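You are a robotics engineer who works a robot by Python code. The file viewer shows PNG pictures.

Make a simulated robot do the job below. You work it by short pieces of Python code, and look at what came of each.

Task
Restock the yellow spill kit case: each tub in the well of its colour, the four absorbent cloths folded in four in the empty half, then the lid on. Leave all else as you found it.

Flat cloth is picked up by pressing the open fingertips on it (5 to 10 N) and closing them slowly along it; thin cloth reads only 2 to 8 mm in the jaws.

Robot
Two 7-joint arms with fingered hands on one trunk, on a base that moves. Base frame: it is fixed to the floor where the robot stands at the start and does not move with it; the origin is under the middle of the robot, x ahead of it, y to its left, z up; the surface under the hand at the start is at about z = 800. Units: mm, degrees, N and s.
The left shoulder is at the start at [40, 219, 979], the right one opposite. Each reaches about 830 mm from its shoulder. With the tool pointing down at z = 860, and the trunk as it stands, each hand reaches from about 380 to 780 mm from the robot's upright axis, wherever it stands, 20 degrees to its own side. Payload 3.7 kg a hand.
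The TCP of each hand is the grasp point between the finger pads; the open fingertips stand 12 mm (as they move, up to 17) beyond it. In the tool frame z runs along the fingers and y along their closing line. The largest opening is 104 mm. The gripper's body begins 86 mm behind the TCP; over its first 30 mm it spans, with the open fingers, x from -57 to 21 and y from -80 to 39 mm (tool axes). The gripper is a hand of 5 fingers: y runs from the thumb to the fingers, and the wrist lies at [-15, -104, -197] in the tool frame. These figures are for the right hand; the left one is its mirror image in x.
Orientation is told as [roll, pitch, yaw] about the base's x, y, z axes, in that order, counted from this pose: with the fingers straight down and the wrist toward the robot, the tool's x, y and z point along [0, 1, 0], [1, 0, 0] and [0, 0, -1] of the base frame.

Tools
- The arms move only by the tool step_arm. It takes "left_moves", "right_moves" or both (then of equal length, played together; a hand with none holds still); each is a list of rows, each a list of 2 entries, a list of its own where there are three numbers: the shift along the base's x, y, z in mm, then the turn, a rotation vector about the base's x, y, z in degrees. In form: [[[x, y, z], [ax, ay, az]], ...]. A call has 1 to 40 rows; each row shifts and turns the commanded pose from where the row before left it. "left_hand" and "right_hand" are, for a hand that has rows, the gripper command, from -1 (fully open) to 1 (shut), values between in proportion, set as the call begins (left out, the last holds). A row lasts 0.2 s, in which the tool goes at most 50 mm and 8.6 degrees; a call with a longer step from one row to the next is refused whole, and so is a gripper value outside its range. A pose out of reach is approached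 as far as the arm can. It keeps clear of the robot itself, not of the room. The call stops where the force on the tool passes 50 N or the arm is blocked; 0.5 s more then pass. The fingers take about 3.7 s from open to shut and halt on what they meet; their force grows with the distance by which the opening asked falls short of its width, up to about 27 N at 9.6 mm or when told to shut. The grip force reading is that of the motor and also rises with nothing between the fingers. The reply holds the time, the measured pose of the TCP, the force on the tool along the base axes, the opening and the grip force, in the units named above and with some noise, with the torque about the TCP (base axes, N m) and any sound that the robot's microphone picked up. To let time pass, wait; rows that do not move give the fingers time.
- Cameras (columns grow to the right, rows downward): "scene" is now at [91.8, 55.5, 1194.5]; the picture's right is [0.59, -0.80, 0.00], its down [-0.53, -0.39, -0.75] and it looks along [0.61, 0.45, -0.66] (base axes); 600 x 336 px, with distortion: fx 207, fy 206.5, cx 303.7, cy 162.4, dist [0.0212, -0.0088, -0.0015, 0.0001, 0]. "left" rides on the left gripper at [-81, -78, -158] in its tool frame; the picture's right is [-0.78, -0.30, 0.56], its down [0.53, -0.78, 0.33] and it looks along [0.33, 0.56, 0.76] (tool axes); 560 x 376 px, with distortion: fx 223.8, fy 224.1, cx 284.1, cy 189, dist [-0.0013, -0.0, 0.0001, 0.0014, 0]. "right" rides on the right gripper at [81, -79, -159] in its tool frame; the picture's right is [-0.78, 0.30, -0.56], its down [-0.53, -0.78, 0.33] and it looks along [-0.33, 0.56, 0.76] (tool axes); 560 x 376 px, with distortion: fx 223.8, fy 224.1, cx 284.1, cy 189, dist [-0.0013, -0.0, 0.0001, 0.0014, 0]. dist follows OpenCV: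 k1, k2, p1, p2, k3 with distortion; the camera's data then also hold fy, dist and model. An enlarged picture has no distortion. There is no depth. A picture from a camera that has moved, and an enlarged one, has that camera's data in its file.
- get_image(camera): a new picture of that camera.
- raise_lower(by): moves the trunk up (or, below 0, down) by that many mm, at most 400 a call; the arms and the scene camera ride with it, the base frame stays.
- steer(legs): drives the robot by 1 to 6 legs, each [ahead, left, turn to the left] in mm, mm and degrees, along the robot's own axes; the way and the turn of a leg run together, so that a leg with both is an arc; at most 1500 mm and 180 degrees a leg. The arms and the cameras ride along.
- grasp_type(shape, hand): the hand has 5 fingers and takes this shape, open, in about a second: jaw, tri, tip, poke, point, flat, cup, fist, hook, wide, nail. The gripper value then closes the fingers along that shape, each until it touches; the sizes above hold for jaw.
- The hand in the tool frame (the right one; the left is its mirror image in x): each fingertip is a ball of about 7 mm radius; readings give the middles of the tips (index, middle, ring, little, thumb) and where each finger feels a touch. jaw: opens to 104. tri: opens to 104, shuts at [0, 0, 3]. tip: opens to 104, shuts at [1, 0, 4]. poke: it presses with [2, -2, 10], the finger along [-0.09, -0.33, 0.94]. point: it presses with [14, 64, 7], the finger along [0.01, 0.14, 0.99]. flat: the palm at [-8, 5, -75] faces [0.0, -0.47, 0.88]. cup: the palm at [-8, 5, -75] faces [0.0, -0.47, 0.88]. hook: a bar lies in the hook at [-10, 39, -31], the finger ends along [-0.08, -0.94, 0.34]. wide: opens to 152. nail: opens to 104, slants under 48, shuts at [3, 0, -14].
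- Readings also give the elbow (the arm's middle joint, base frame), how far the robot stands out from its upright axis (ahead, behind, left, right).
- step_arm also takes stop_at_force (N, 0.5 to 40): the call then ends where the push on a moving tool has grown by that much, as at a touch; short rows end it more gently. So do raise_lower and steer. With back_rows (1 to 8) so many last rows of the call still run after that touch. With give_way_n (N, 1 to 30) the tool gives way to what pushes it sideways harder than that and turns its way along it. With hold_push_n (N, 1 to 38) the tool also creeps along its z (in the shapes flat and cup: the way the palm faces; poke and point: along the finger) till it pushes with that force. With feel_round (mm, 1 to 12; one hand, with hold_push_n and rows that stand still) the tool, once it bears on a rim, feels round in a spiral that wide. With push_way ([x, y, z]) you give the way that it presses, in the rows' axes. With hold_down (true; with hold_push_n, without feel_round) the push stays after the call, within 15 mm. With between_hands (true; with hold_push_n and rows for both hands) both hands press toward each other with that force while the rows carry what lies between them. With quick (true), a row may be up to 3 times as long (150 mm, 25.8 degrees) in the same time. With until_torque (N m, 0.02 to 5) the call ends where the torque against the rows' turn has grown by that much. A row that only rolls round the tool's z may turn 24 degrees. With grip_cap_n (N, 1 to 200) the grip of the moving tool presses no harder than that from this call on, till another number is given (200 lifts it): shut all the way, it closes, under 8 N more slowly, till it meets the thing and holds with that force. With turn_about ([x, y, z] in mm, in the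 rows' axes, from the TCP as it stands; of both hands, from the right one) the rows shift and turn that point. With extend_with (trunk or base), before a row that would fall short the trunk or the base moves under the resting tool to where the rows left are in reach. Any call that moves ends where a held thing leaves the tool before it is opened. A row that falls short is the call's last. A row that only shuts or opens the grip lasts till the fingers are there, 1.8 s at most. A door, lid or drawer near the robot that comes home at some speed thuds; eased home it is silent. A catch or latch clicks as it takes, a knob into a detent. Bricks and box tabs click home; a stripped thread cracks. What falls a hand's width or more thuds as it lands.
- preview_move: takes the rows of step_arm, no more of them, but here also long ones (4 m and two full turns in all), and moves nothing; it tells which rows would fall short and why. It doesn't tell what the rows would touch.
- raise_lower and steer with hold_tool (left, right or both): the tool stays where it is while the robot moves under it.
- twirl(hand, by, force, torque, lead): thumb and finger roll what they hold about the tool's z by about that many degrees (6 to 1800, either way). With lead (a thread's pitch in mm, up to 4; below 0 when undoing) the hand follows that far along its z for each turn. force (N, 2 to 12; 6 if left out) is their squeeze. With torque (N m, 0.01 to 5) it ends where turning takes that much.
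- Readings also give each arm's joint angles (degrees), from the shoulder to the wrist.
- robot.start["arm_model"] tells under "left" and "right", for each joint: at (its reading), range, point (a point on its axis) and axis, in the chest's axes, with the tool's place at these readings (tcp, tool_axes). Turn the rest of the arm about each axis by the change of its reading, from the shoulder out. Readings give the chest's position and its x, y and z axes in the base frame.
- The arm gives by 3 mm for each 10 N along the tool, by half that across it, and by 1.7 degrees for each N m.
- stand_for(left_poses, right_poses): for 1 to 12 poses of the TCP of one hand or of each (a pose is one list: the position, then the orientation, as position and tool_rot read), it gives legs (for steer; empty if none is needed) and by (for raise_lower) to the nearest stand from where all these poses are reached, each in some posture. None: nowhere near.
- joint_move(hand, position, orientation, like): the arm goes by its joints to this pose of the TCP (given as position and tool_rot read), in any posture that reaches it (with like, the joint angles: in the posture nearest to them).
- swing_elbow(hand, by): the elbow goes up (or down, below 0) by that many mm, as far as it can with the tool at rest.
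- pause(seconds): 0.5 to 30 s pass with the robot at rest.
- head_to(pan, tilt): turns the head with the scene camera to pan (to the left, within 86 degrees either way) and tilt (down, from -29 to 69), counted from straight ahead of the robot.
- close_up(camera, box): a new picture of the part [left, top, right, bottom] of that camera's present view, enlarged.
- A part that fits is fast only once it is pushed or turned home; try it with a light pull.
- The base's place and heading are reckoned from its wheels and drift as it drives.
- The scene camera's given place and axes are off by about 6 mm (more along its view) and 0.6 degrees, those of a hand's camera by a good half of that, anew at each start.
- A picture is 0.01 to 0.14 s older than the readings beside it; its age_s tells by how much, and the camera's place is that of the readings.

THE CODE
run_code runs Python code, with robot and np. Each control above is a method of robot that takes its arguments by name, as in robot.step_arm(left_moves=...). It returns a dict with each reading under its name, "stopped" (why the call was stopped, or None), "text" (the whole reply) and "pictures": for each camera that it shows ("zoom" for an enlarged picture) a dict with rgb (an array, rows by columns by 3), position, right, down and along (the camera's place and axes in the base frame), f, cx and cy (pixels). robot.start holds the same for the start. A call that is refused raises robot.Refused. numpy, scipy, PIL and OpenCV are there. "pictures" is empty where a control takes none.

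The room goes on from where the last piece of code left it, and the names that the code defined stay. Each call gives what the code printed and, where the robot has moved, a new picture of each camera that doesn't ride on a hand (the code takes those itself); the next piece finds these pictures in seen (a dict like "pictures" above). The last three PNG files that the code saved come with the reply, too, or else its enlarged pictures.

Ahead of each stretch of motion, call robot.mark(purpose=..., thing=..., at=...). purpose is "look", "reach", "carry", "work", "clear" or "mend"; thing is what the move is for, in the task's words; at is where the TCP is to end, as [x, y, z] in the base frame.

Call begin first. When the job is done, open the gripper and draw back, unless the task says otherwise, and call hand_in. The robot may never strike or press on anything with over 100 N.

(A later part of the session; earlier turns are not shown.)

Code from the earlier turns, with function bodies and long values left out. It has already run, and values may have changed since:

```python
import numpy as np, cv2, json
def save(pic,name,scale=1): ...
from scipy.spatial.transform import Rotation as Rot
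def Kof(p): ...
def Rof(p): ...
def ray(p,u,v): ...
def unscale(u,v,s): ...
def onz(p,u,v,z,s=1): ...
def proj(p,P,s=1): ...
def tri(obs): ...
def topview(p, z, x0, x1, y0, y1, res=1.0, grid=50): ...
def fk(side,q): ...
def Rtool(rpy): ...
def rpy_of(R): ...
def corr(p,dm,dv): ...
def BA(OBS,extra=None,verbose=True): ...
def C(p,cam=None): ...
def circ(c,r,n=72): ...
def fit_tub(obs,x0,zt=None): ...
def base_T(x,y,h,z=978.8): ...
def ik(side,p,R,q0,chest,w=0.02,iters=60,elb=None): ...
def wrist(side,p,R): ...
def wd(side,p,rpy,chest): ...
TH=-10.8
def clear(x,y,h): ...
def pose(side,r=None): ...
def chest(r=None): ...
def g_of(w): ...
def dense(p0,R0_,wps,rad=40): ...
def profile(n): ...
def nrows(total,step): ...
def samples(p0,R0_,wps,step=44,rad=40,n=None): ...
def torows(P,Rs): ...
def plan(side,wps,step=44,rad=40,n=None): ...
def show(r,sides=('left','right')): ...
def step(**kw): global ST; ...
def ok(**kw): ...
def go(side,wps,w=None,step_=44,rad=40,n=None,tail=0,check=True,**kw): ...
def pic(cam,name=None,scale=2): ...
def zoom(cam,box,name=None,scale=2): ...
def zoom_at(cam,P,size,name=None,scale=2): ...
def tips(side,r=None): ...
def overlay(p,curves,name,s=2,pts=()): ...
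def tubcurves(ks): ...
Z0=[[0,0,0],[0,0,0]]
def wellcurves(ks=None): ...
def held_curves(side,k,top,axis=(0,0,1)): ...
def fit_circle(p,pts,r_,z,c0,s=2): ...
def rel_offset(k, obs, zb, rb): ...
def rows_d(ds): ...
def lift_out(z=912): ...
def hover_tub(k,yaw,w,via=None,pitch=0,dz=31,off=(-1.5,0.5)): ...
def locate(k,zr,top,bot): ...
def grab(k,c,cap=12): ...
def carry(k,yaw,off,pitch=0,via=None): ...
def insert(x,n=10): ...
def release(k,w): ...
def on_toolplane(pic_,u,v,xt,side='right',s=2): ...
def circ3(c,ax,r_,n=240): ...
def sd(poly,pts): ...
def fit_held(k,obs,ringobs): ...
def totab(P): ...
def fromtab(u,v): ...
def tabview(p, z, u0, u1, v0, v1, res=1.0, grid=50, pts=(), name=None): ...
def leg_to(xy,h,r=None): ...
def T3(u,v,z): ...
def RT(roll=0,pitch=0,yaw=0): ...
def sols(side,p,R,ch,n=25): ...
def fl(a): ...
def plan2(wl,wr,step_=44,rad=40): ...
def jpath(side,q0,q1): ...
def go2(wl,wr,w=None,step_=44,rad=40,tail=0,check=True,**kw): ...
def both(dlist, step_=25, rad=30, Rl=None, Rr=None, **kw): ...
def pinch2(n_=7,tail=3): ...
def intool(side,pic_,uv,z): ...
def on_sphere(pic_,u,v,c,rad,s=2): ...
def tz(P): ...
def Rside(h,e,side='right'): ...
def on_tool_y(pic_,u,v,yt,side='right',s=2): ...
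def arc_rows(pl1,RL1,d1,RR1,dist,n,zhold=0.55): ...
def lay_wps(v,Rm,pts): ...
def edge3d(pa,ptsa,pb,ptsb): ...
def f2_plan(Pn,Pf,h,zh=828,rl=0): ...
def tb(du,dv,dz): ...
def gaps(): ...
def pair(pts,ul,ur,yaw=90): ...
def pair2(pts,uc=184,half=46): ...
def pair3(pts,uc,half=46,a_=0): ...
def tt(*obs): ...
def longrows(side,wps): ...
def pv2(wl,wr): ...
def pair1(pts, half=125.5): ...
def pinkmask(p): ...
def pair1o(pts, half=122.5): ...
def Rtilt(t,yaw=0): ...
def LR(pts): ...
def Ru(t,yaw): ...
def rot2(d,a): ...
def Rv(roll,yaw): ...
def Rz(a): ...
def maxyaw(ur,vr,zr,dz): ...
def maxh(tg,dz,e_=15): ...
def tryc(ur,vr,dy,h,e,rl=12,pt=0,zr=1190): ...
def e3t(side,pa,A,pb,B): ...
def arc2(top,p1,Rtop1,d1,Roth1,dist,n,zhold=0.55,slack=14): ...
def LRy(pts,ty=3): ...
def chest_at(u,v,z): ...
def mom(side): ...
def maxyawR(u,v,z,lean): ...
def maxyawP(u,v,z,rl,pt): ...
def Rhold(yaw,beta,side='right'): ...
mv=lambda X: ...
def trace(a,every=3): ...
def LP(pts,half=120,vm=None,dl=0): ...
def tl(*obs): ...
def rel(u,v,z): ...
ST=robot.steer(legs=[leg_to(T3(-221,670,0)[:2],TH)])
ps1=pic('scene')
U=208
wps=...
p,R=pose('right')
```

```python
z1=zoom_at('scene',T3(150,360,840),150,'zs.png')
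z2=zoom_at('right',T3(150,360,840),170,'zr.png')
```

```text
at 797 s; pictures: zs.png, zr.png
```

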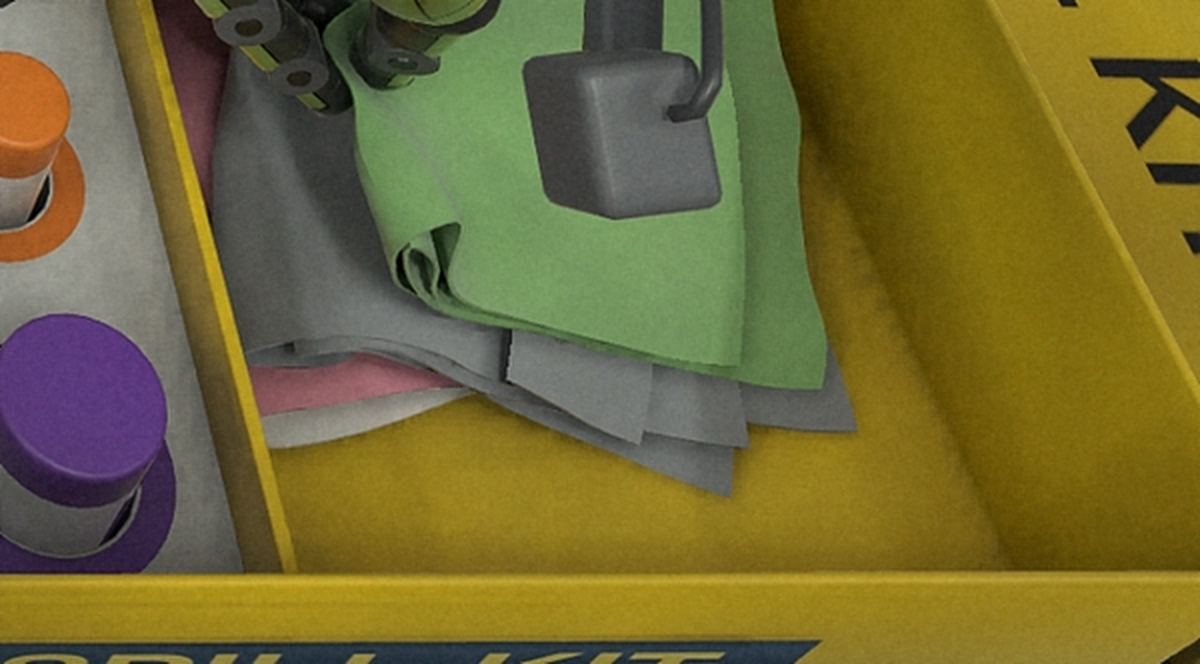

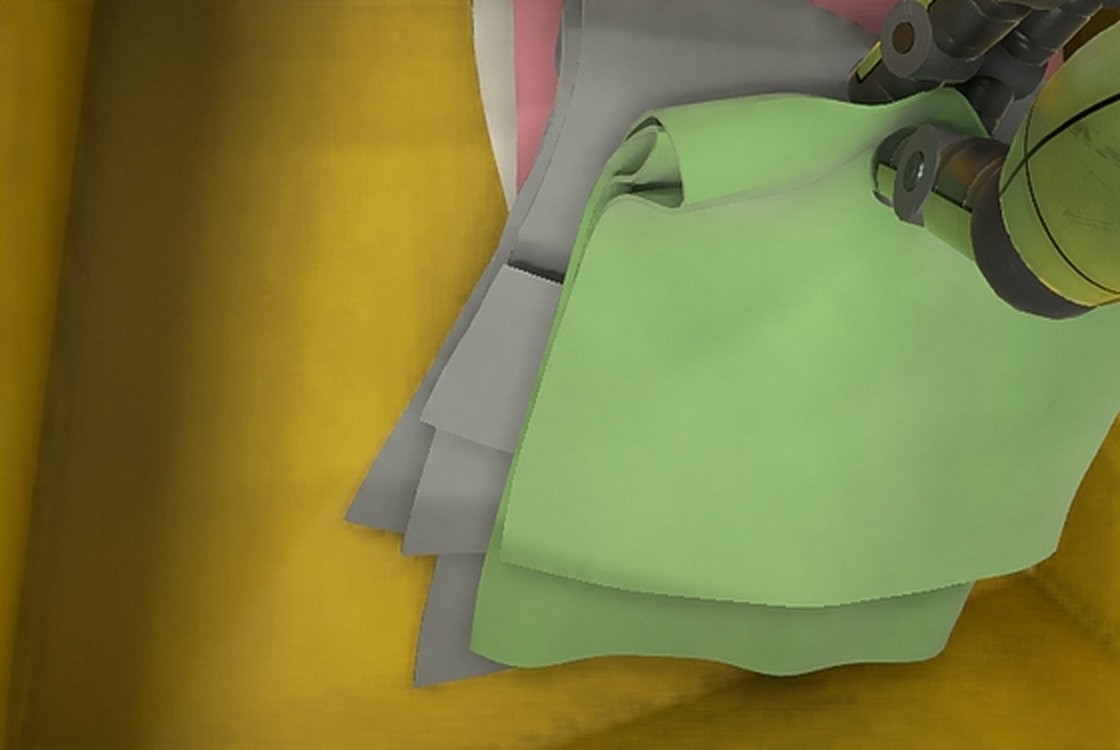

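```python
p,R=pose('right')
robot.mark(purpose="clear",thing="green absorbent cloth",at=(p+tb(-2,40,70)).round().tolist())
r=step(right_moves=[Z0],right_hand=g_of(16))
r=go('right',[(p+tb(0,5,12),R),(p+tb(0,22,28),R),(p+tb(-2,34,70),Rv(-18,68))],step_=16,rad=10)
z=zoom_at('scene',T3(200,370,860),300,'zs.png')
z=pic('right','zr.png')
```

```text
t 798.0 stopped: None
  right [510.3, 333.8, 875.3] [-10.5, 19.3, 50.2] F [-0.1, 0.7, 0.1] w 15.9 gf 0.1 elb [259.1, 143.9, 1195.1] q [80.0, 59.7, -103.6, 111.3, -111.5, 52.6, 172.8]
   ["right joints allow a turn about the tool's z of: [0.0, -350.0]"]
t 799.8 stopped: None
  right [514.5, 367.3, 945.6] [-6.8, 16.6, 56.3] F [-0.5, 0.5, -0.3] w 15.9 gf 0.1 elb [258.9, 145.9, 1182.0] q [74.0, 59.2, -82.5, 114.2, -101.3, 66.3, 165.1]
   ["right joints allow a turn about the tool's z of: [0.0, -340.0]"]
at 800 s; pictures: scene, zs.png, zr.png
```

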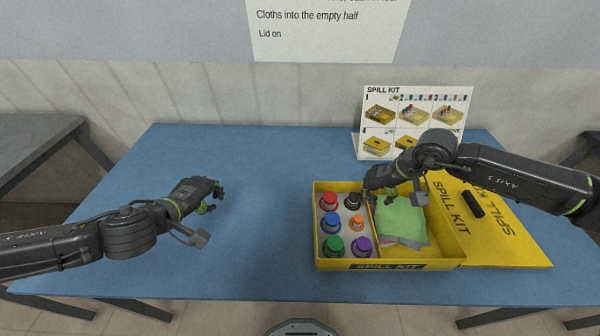

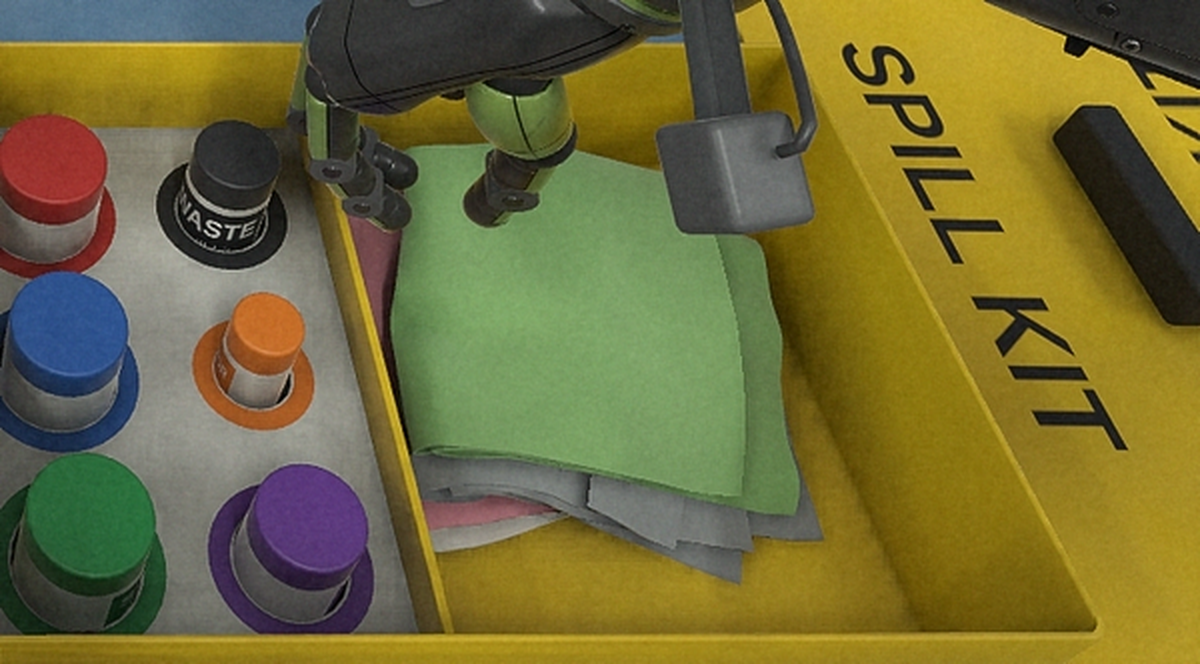

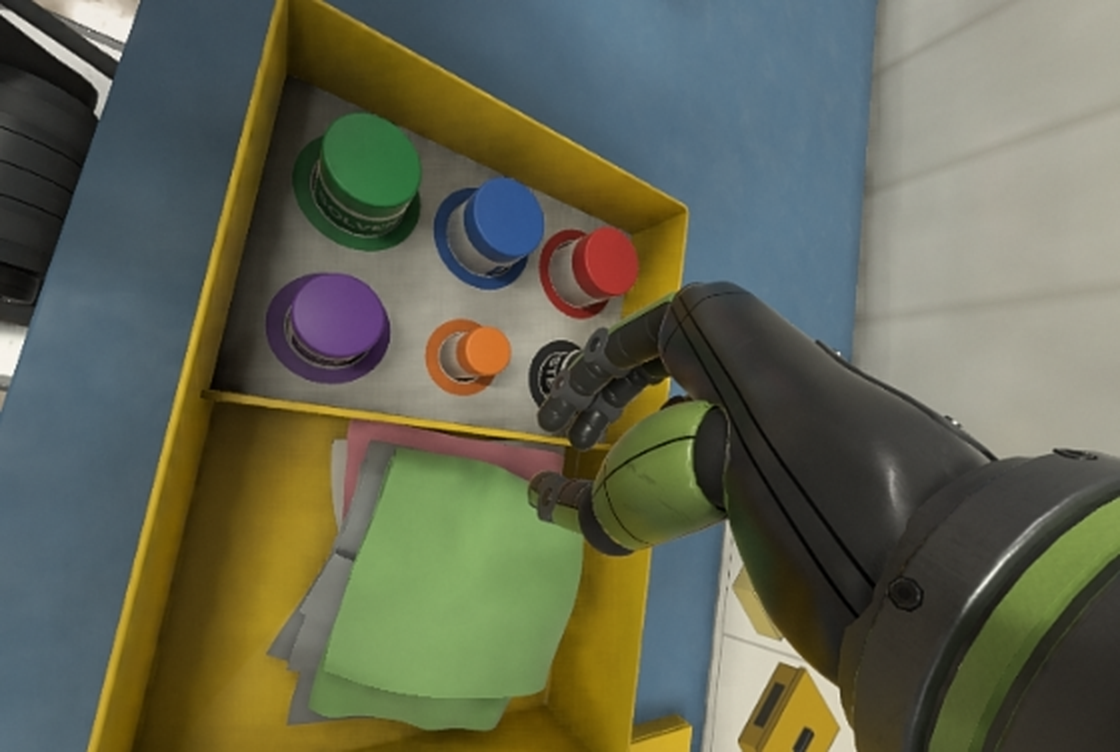

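```python
zs=zoom_at('scene',T3(170,360,840),170,'zs.png')
zr=zoom_at('right',T3(190,360,840),190,'zr.png')
```

```text
at 800 s; pictures: zs.png, zr.png
```

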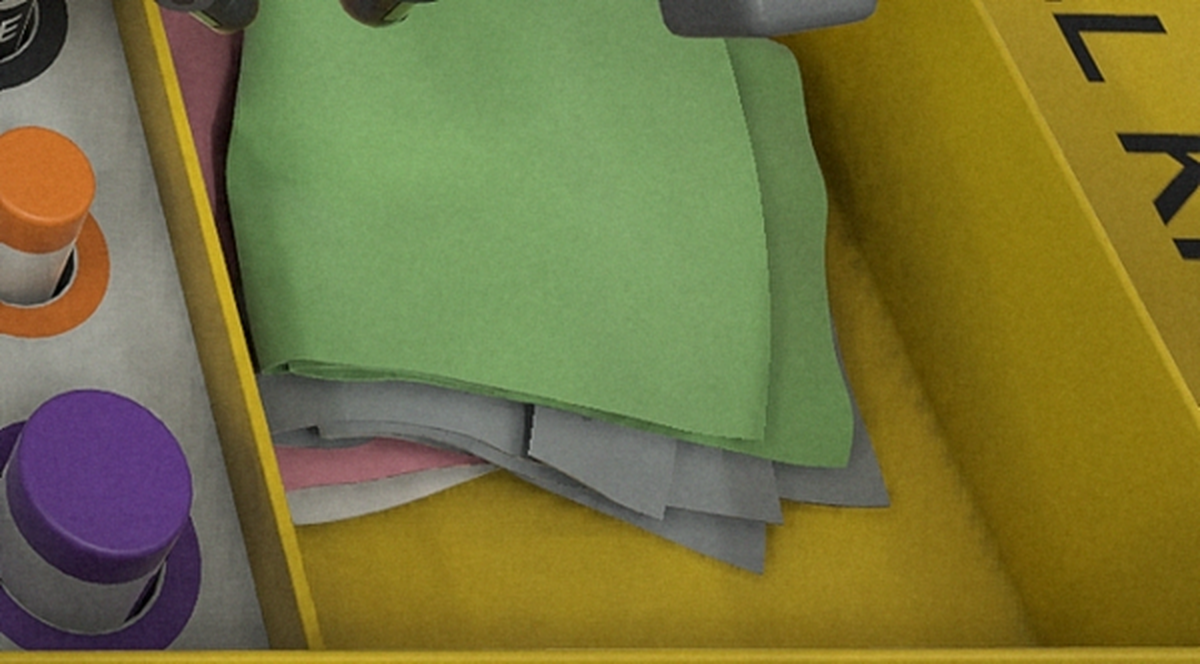

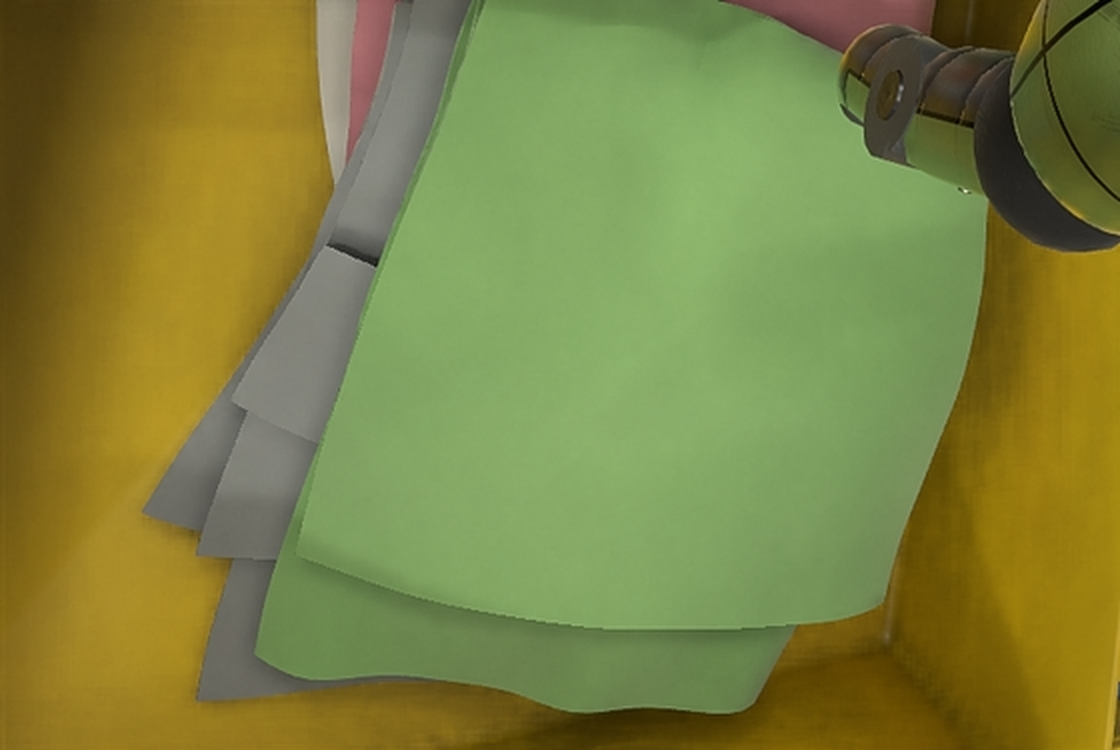

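```python
G1=tt((zs,663,519),(zr,232,400))
G2=tt((zs,782,523),(zr,197,555))
G3=tt((zs,763,573),(zr,142,512))
G4=tt((zs,889,506),(zr,197,700))
GP=tt((zs,528,455),(zr,327,245))
E1=tt((zs,764,439),(zr,297,555))
E2=tt((zs,848,466),(zr,256,655))
GG=tt((zs,535,404),(zr,376,266))
GH=tt((zs,676,441),(zr,317,442))
```

```text
[129. 352. 823.] [0.1, 0.1] in right tool [ 47. -86. 149.]
[129. 322. 821.] [0.1, 0.1] in right tool [  36. -112.  160.]
[118. 329. 818.] [0.0, 0.0] in right tool [  49. -109.  161.]
[135. 291. 817.] [0.3, 0.3] in right tool [  20. -136.  173.]
[138. 387. 837.] [0.7, 0.7] in right tool [ 49. -56. 125.]
[146. 325. 833.] [0.1, 0.1] in right tool [  20. -106.  148.]
[144. 300. 821.] [0.6, 0.6] in right tool [  14. -126.  167.]
[147. 386. 848.] [0.9, 0.9] in right tool [ 40. -56. 115.]
[145. 346. 832.] [0.2, 0.2] in right tool [ 29. -87. 142.]
at 800 s; pictures: none, as the robot has not moved
```

```python
zs=zoom_at('scene',T3(150,395,840),100,'zs.png')
zr=zoom_at('right',T3(150,395,840),130,'zr.png')
```

```text
at 800 s; pictures: zs.png, zr.png
```

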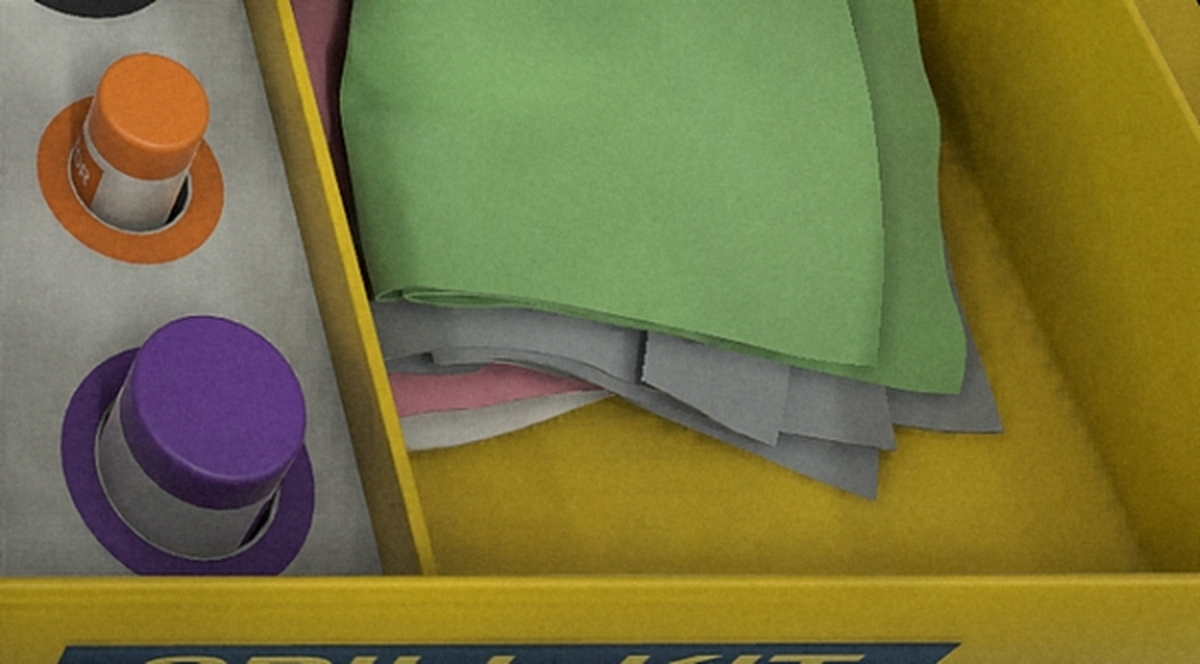

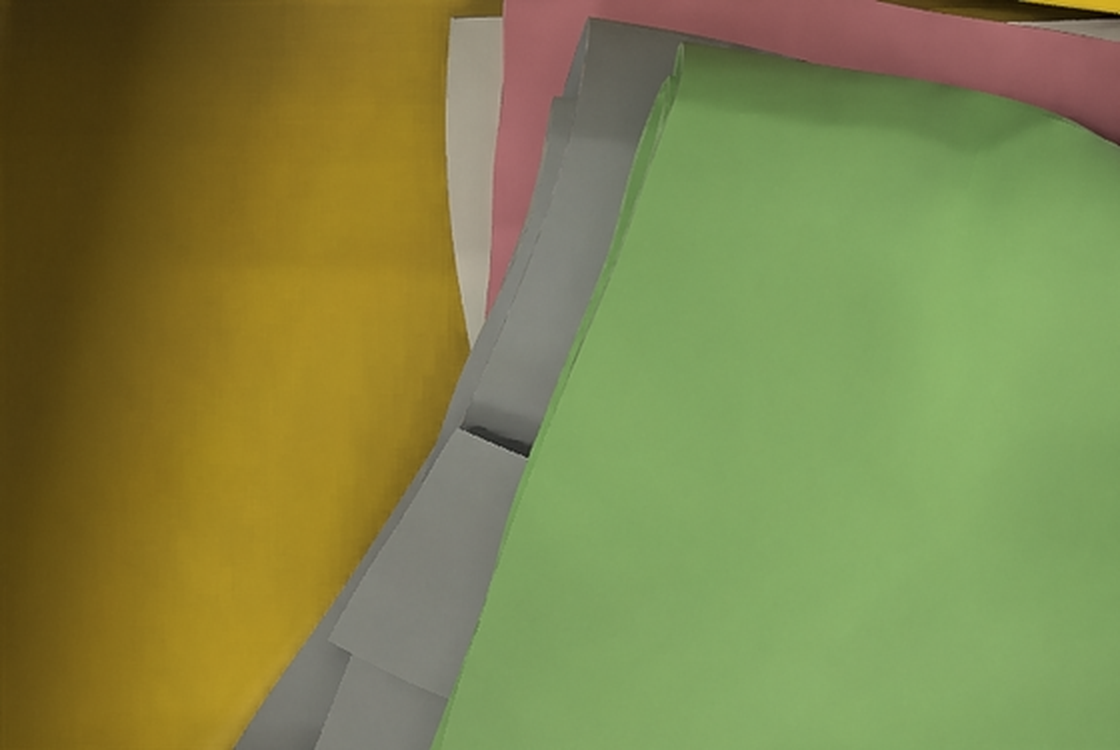

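```python
print(tz(np.array(zr['position'])))
tt((zs,432,353),(zr,553,97)); tt((zs,377,298),(zr,681,45)); tt((zs,408,298),(zr,666,78)); tt((zs,641,383),(zr,460,428)); tt((zs,777,444),(zr,329,639)); tt((zs,613,392),(zr,470,350))
for nm,pts,z in [('grey top edge',[(588,20),(560,150),(520,265),(468,420)],842),('grey low edge',[(553,97),(535,190),(485,320),(440,445),(360,560)],835),('green edge',[(666,78),(630,170),(590,300),(530,455),(490,580),(448,697)],848)]:
    print(nm,[totab(onz(C(zr),u,v,z,2)).round().tolist() for u,v in pts])
# near rim and divider
pr=pic('right'); 
im=tabview(C(pr),890,40,340,230,660,res=0.5,grid=50,name='tv.png')
```

```text
[ 100.8  464.2 1108.5]
[142. 437. 840.] [2.5, 2.5] in right tool [ 63. -10. 107.]
[160. 446. 833.] [1.6, 1.6] in right tool [ 50.   6. 110.]
[157. 441. 841.] [1.3, 1.3] in right tool [ 50.  -2. 105.]
[139. 387. 836.] [0.7, 0.7] in right tool [ 48. -55. 126.]
[129. 353. 825.] [0.1, 0.1] in right tool [ 47. -86. 147.]
[136. 397. 838.] [1.2, 1.2] in right tool [ 54. -48. 121.]
grey top edge [[143.0, 448.0], [143.0, 428.0], [141.0, 411.0], [138.0, 389.0]]
grey low edge [[141.0, 435.0], [142.0, 421.0], [139.0, 402.0], [136.0, 383.0], [129.0, 367.0]]
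green edge [[154.0, 441.0], [152.0, 427.0], [150.0, 408.0], [147.0, 386.0], [145.0, 369.0], [143.0, 353.0]]
at 800 s; pictures: tv.png
```

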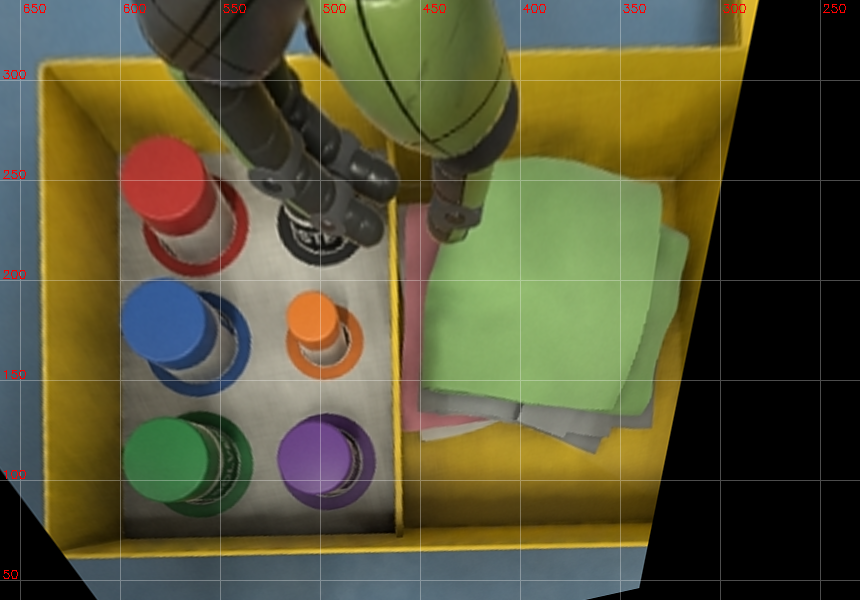

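```python
def Rs(roll,yaw): return RT(0,0,yaw)@Rot.from_euler('x',-roll,degrees=True).as_matrix()   # thumb lower by roll
Rq=Rs(14,72)
th=np.array([0,-30,3.]); fi=np.array([0,29,4.])
Pth=T3(136,357,815+7)
Pq=Pth-Rq@th
print('TCP',tz(Pq).round(),'thumb',tz(Pq+Rq@th).round(),'index',tz(Pq+Rq@np.array([9,29,4.])).round(),'middle',tz(Pq+Rq@np.array([-9,29,4.])).round())
p,R=pose('right')
wps=[(Pq+[0,0,75],Rs(6,72)),(Pq+[0,0,30],Rq),(Pq+[0,0,-12],Rq),(Pq+tb(-2,-15,-12),Rq)]
pv2(None,wps)
q=np.array(ST['right_joint angles'])
for P_,R_ in wps:
    q,e=ik('right',P_,R_,q,chest()); print(q.round(),round(e,1))
for k in [(81,-79,-159),(-15,-104,-197),(21,-80,-100),(-57,39,-90),(24,-55,-70)]:
    print(k,tz(Pq+[0,0,-12]+Rq@np.array(k,float)).round())
```

```text
TCP [145. 384. 832.] thumb [136. 357. 822.] index [145. 414. 835.] middle [162. 409. 835.]
every row is in reach
right fingertips at the last pose, as now bent (base frame): [[437.0, 311.0, 819.0], [453.0, 302.0, 819.0], [449.0, 263.0, 872.0], [459.0, 255.0, 878.0], [430.0, 280.0, 813.0]]
[ 59.  83. -83. 111. -61.  43. 114.] 0.0
[ 48.  80. -82. 103. -41.  38.  89.] 0.0
[ 44.  76. -82.  97. -38.  36.  82.] 0.0
[ 43.  77. -81.  95. -36.  38.  79.] 0.0
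(81, -79, -159) [ 32. 300. 955.]
(-15, -104, -197) [113. 238. 986.]
(21, -80, -100) [ 93. 294. 898.]
(-57, 39, -90) [204. 382. 917.]
(24, -55, -70) [100. 325. 875.]
at 800 s; pictures: scene
```

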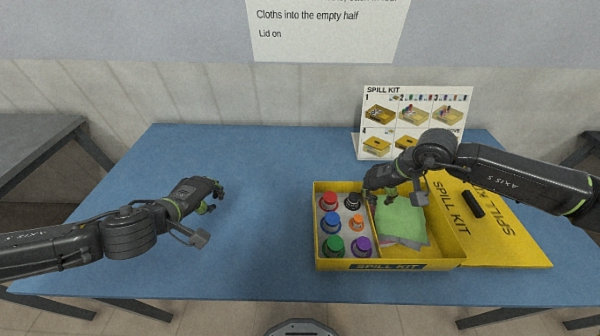

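```python
robot.mark(purpose="mend",thing="grey absorbent cloth (smooth the pleat in its top layer)",at=Pq.round().tolist())
r=go('right',[(T3(160,405,915),Rs(2,71)),(Pq+[0,0,28],Rq)],w=42,step_=22,rad=25,tail=2)
gaps(); FB=np.array(ST['right_force']); MB=np.array(ST['right_moment']); print(FB,MB,ST['right_mean force'])
zs=zoom_at('scene',T3(150,380,840),150,'zs.png')
zr=zoom_at('right',T3(140,380,835),150,'zr.png')
```

```text
t 803.1 stopped: None
  right [442.4, 307.1, 859.6] [-0.2, -13.9, 61.1] F [-0.4, 0.3, 0.4] w 40.5 gf 0.0 elb [134.9, 121.0, 1178.0] q [44.9, 79.8, -78.4, 102.4, -42.3, 37.8, 89.4]
   ["right joints allow a turn about the tool's z of: [30.0, -250.0]"]
{'left': (np.float64(27.8), 0.1, [[-9.4, 12.6, 3.5], [8.9, 12.8, 3.4], [-0.4, -15.1, 2.8]]), 'right': (np.float64(56.7), 0.0, [[9.8, 28.2, 4.2], [-9.5, 27.8, 4.5], [1.0, -28.7, 2.7]])}
[-0.4  0.3  0.4] [-0.1 -0.  -0.1] [-0.17, 0.64, 0.21]
at 803 s; pictures: scene, zs.png, zr.png
```

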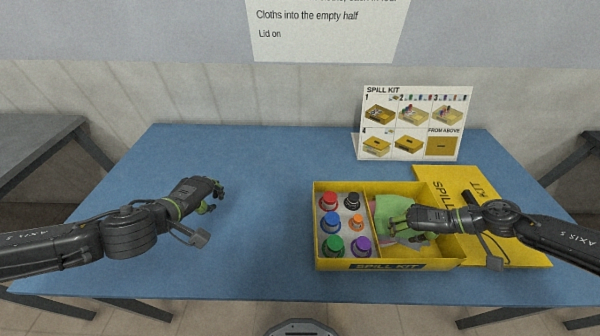

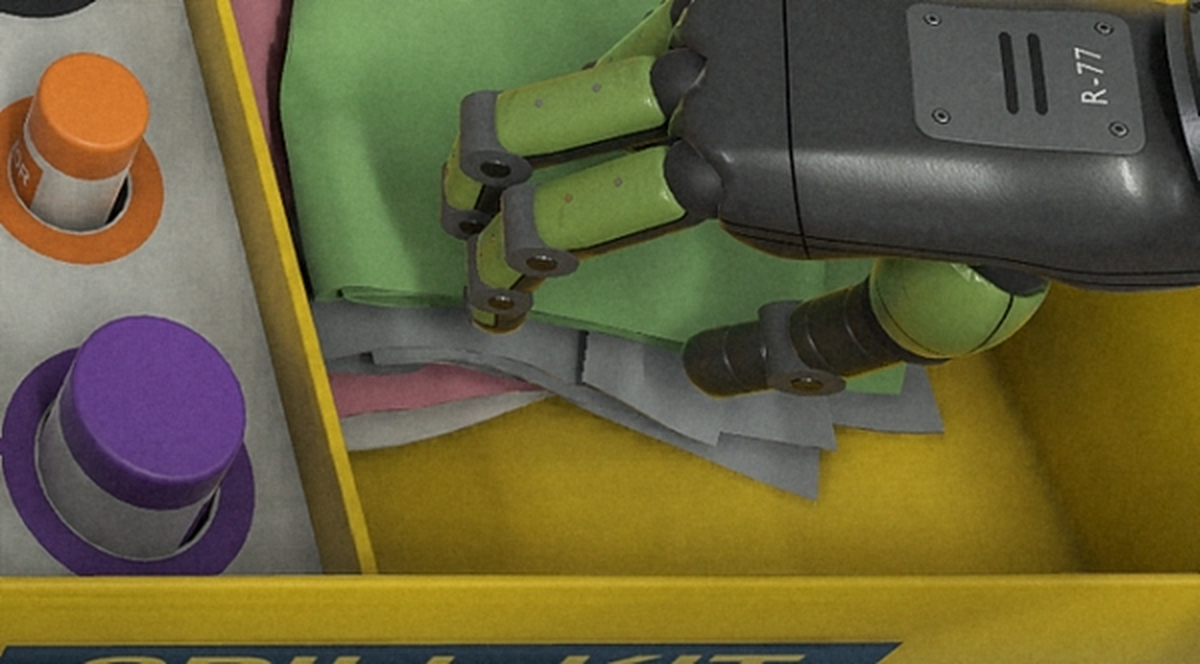

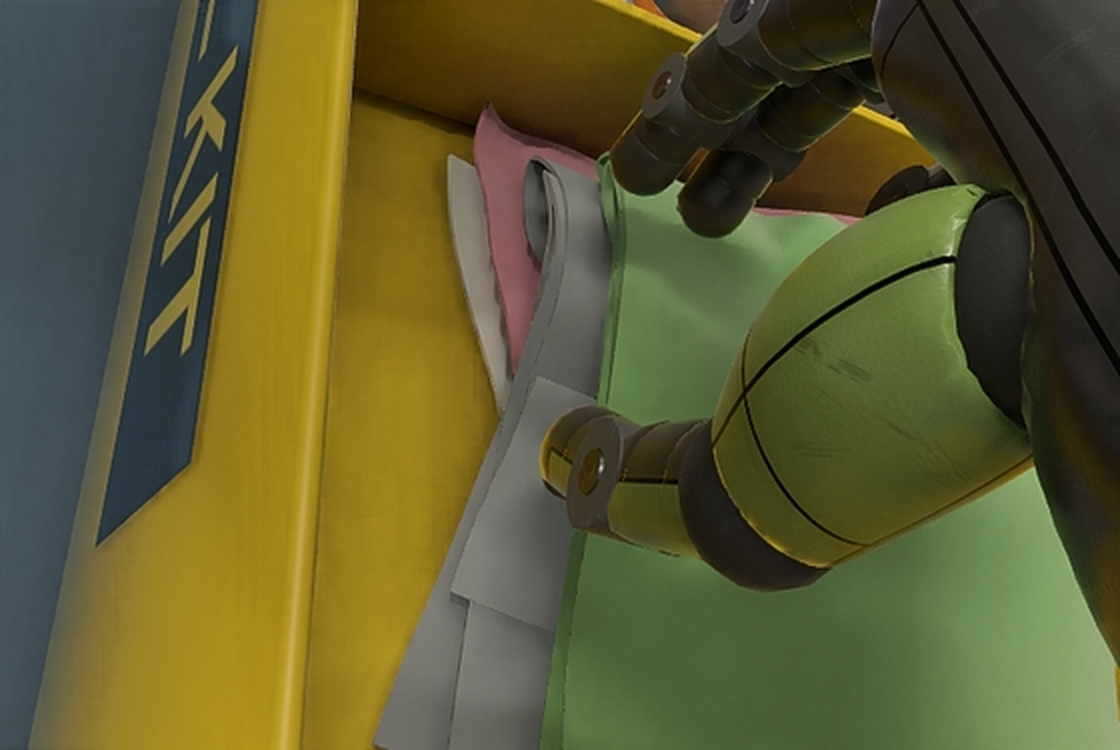

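```python
p,R=pose('right')
print('G1');G1=tt((zs,718,444),(zr,451,593))
print('GP');GP=tt((zs,582,382),(zr,536,377))
print('G3');G3=tt((zs,818,498),(zr,374,745))
print('green spine');tt((zs,318,298),(zr,604,155))
print('thumb');Tt=tt((zs,716,364),(zr,580,452))
print('index');Ti=tt((zs,497,304),(zr,646,160))
f=np.array(ST['right_fingertips'])
print('model thumb',tz(p+R@f[4]).round(),'index',tz(p+R@f[0]).round())
print(proj(C(zr),np.array([p+R@f[4],p+R@f[0],p+R@f[1]]))*2, proj(C(zs),np.array([p+R@f[4],p+R@f[0]]))*2)
for z in (815,825): print(z,'green edge',[totab(onz(C(zr),u,v,z,2)).round().tolist() for u,v in [(568,545),(555,630),(540,745)]], 'grey',[totab(onz(C(zr),u,v,z,2)).round().tolist() for u,v in [(490,495),(451,593),(555,630)]])
```

```text
G1
[133. 345. 809.] [1.9, 1.9] in right tool [ -0. -52.  39.]
GP
[142. 383. 826.] [1.5, 1.5] in right tool [  3. -10.  32.]
G3
[121. 322. 804.] [1.9, 1.9] in right tool [  3. -78.  38.]
green spine
[163. 445. 826.] [1.2, 1.2] in right tool [ 2. 53. 47.]
thumb
[136. 360. 848.] [2.1, 2.1] in right tool [  0. -28.   5.]
index
[145. 415. 863.] [1.3, 1.3] in right tool [10. 29.  4.]
model thumb [136. 359. 850.] index [144. 415. 862.]
[[593.9 453.8]
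 [648.4 165.5]
 [719.9 216. ]] [[721.3 372.7]
 [498.4 312.1]]
815 green edge [[153.0, 354.0], [150.0, 339.0], [146.0, 320.0]] grey [[136.0, 362.0], [128.0, 344.0], [150.0, 339.0]]
825 green edge [[147.0, 351.0], [143.0, 337.0], [139.0, 319.0]] grey [[130.0, 359.0], [122.0, 342.0], [143.0, 337.0]]
at 803 s; pictures: none, as the robot has not moved
```

```python
rows=[[tb(2,-1,-8).tolist(),[0,0,0]],[tb(2,-1,-8).tolist(),[0,0,0]]]+[[[0,0,-d],[0,0,0]] for d in (5,5,4,3,3,2,2,2)]
r=step(right_moves=rows,stop_at_force=4)
def cop():
    p,R=pose('right'); m=R.T@(np.array(ST['right_moment'])-MB); f=R.T@(np.array(ST['right_force'])-FB)
    ft=np.array(ST['right_fingertips'])
    print('F',f.round(1),'cop y',round((m[0]*1000+11*f[1])/f[2],1),'x',round((11*f[0]-m[1]*1000)/f[2],1),'thumb',tz(p+R@ft[4]).round(1),'index',tz(p+R@ft[0]).round(1),'middle',tz(p+R@ft[1]).round(1))
cop(); print([l for l in ST['text'].split('\n') if 'touch' in l or 'feel' in l])
zs=zoom_at('scene',T3(150,380,830),150,'zs.png')
zr=zoom_at('right',T3(140,380,820),150,'zr.png')
```

```text
t 805.6 stopped: stopped in row 9 (right hand): the force on the tool changed by as much as was asked; the commanded pose now lies on the row's line, as far along as the tool got
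  right [445.6, 304.9, 826.4] [-0.3, -13.9, 61.1] F [-0.2, 0.4, 3.0] w 42.1 gf 0.0 elb [146.9, 125.0, 1160.2] q [41.7, 75.9, -78.5, 97.1, -40.0, 37.0, 83.9]
   ["right joints allow a turn about the tool's z of: [30.0, -240.0]", "stopped in row 9 (right hand): the force on the tool changed by as much as was asked; the commanded pose now lies on the row's line, as far along as the tool got"]
F [-0.1  0.8 -2.5] cop y -25.1 x 0.9 thumb [139.1 357.4 816.9] index [148. 413. 829.] middle [166.2 406.7 828.8]
[]
at 806 s; pictures: scene, zs.png, zr.png
```

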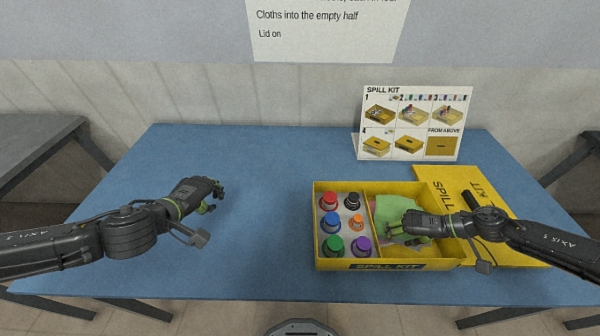

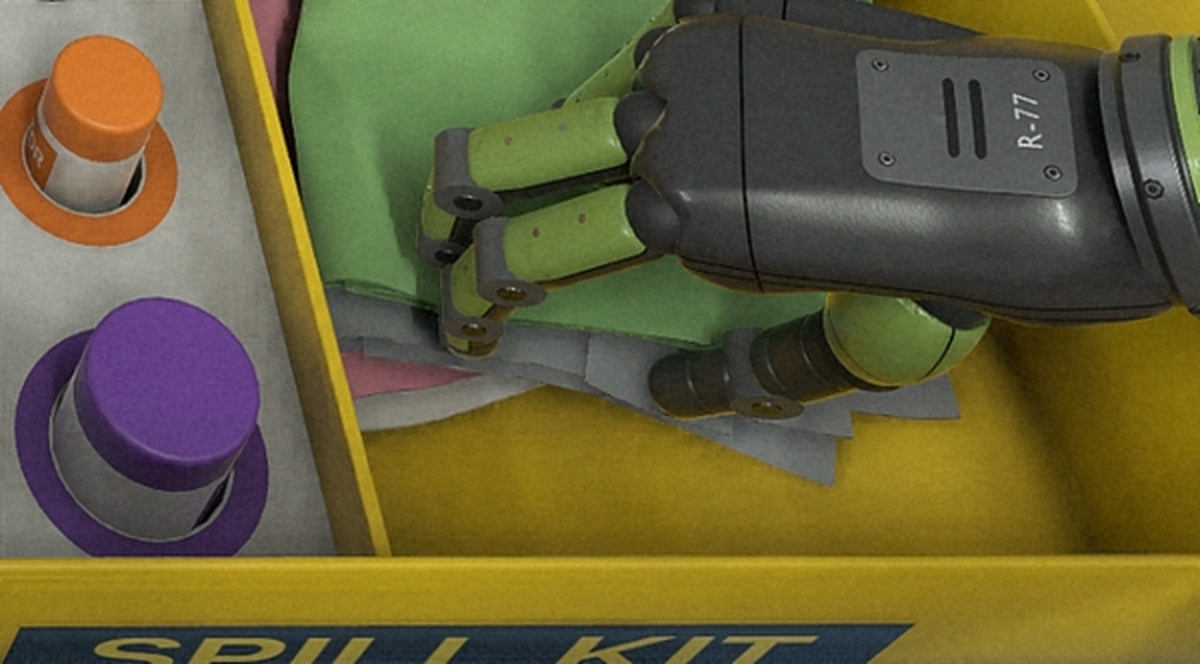

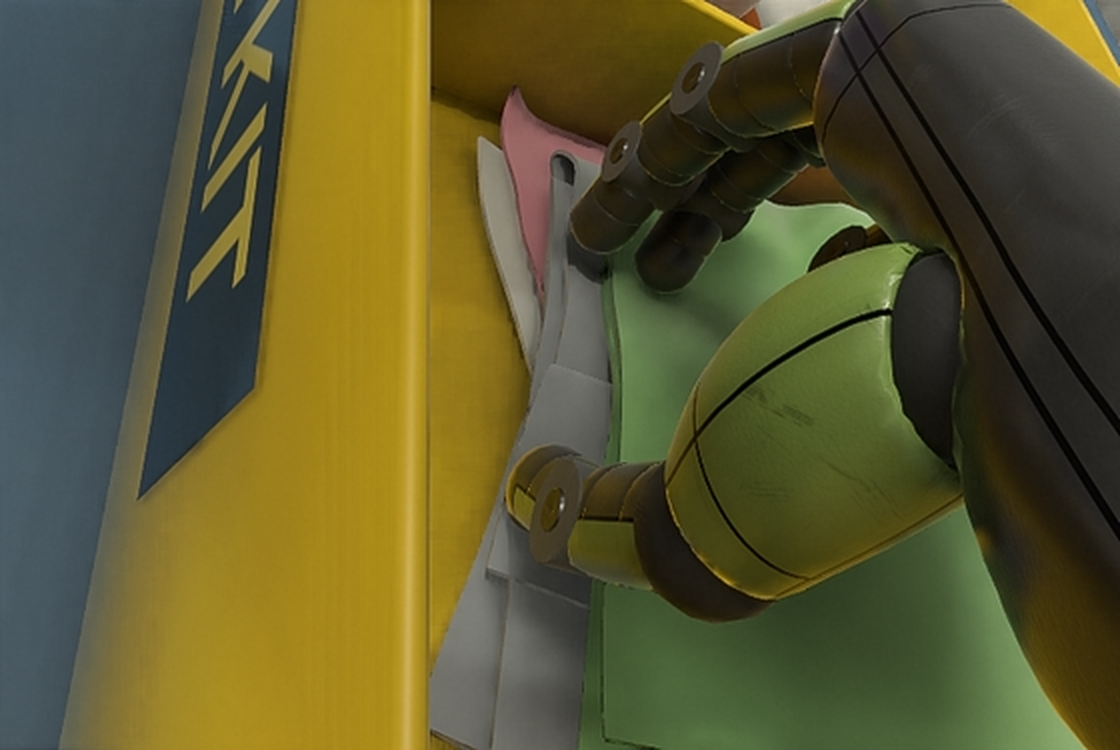

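```python
p,R=pose('right'); ft=np.array(ST['right_fingertips'])
rv=(R@np.array([1.5,0,0])).round(3).tolist()
r=step(right_moves=[[[0,0,0],rv]]*4+[Z0]*2,turn_about=(R@ft[4]).round(2).tolist(),stop_at_force=5)
cop()
zs=zoom_at('scene',T3(150,380,830),150,'zs.png')
zr=zoom_at('right',T3(140,380,820),150,'zr.png')
```

```text
t 807.3 stopped: None
  right [446.3, 306.1, 824.4] [-0.2, -8.2, 61.0] F [-0.7, 0.0, 4.3] w 43.2 gf 0.0 elb [154.0, 123.9, 1162.9] q [46.9, 75.5, -82.3, 99.8, -52.4, 35.5, 97.0]
   ["right joints allow a turn about the tool's z of: [20.0, -250.0]"]
F [ 0.1  0.2 -3.9] cop y 13.9 x -16.6 thumb [139.2 358.  817.6] index [148.5 414.5 824.2] middle [165.8 408.5 825.3]
at 807 s; pictures: scene, zs.png, zr.png
```

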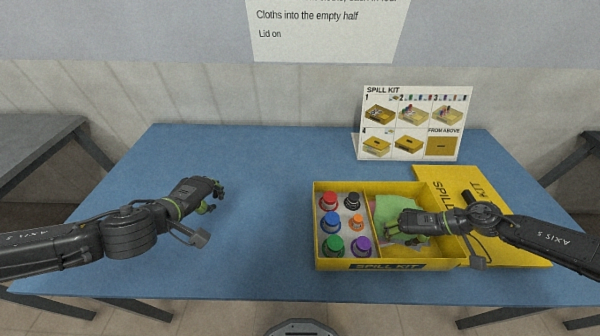

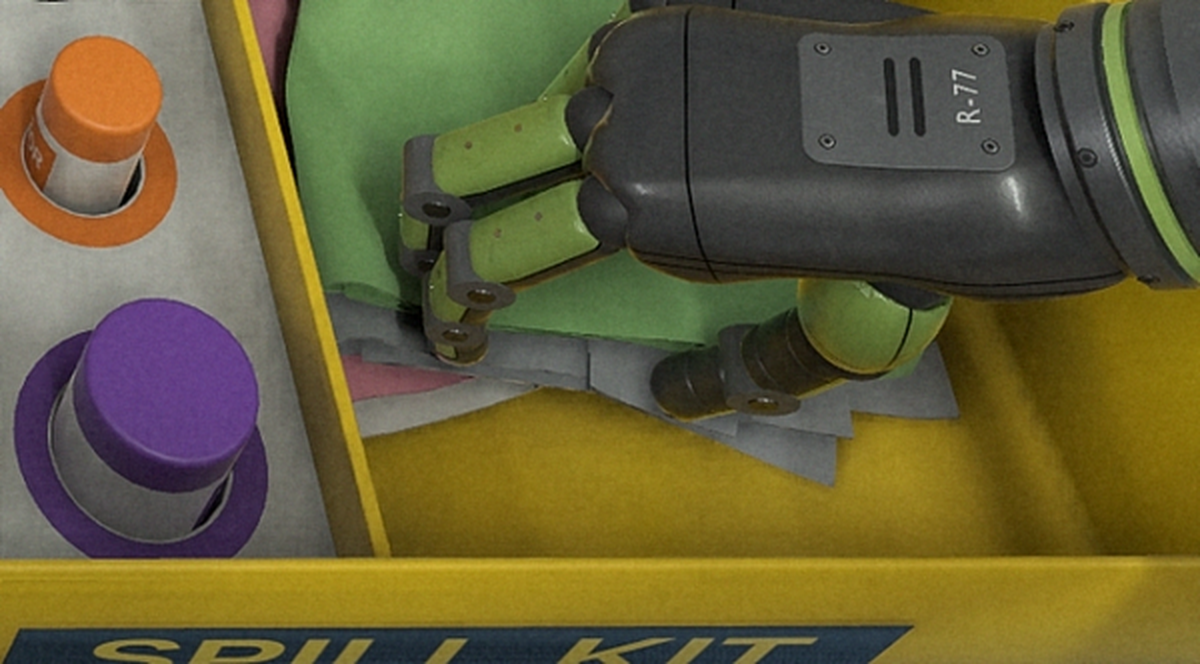

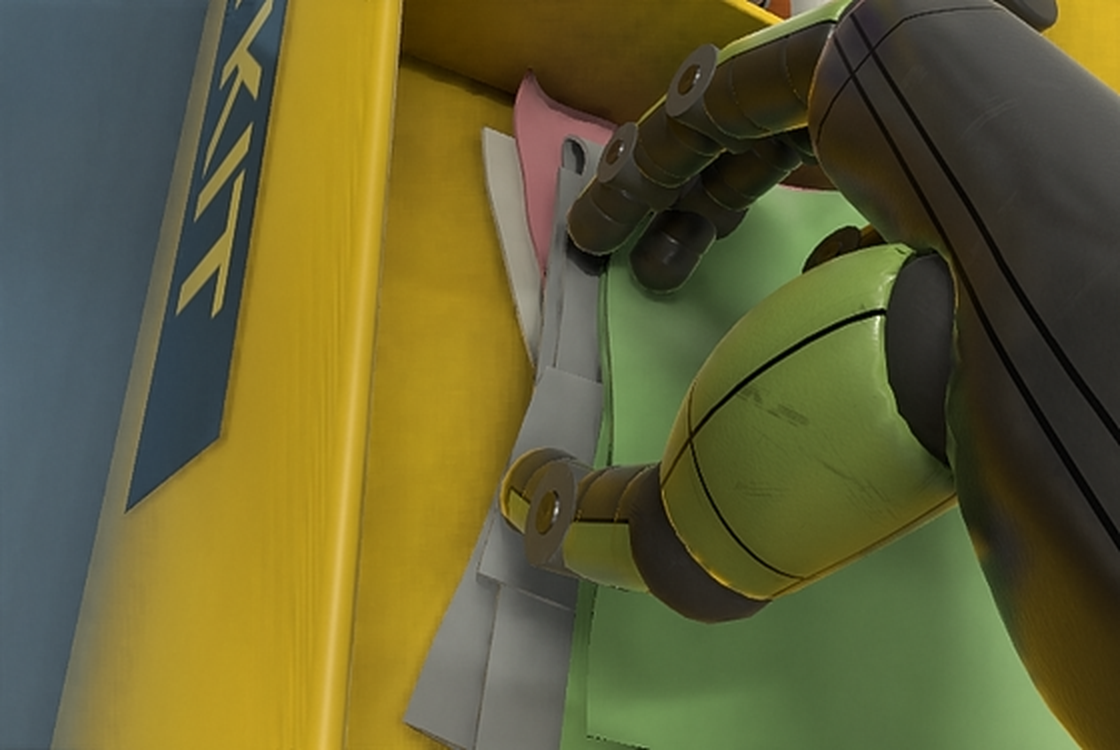

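```python
def spread(w1,dw,n,dyaw,droll,dz=0):
    p,R=pose('right'); ft=np.array(ST['right_fingertips'])
    fc=(ft[0]+ft[1])/2; Pf=p+R@fc
    R2=Rot.from_euler('z',dyaw,degrees=True).as_matrix()@R@Rot.from_euler('x',droll,degrees=True).as_matrix()
    p2=Pf-R2@(fc+[0,dw/2,0])+[0,0,dz]
    rv=np.degrees(Rot.from_matrix(R2@R.T).as_rotvec())
    rows=[[((p2-p)/n).round(2).tolist(),(rv/n).round(3).tolist()]]*n+[Z0]*2
    r=step(right_moves=rows,right_hand=g_of(w1)); cop()
spread(57,15,3,1.8,1.4,-0.3)
zs=zoom_at('scene',T3(150,380,830),150,'zs.png')
zr=zoom_at('right',T3(140,370,820),150,'zr.png')
```

```text
t 808.8 stopped: None
  right [443.8, 299.8, 823.8] [0.1, -6.8, 62.8] F [0.5, 1.6, 4.3] w 35.4 gf 2.5 elb [156.1, 123.9, 1163.9] q [47.8, 75.3, -82.4, 98.8, -53.9, 38.1, 97.2]
   ["right joints allow a turn about the tool's z of: [20.0, -250.0]"]
F [-0.2  2.  -3.7] cop y 12.2 x -3.9 thumb [141.  358.9 819.2] index [146.5 400.7 822.4] middle [164.2 402.1 824.4]
at 809 s; pictures: scene, zs.png, zr.png
```

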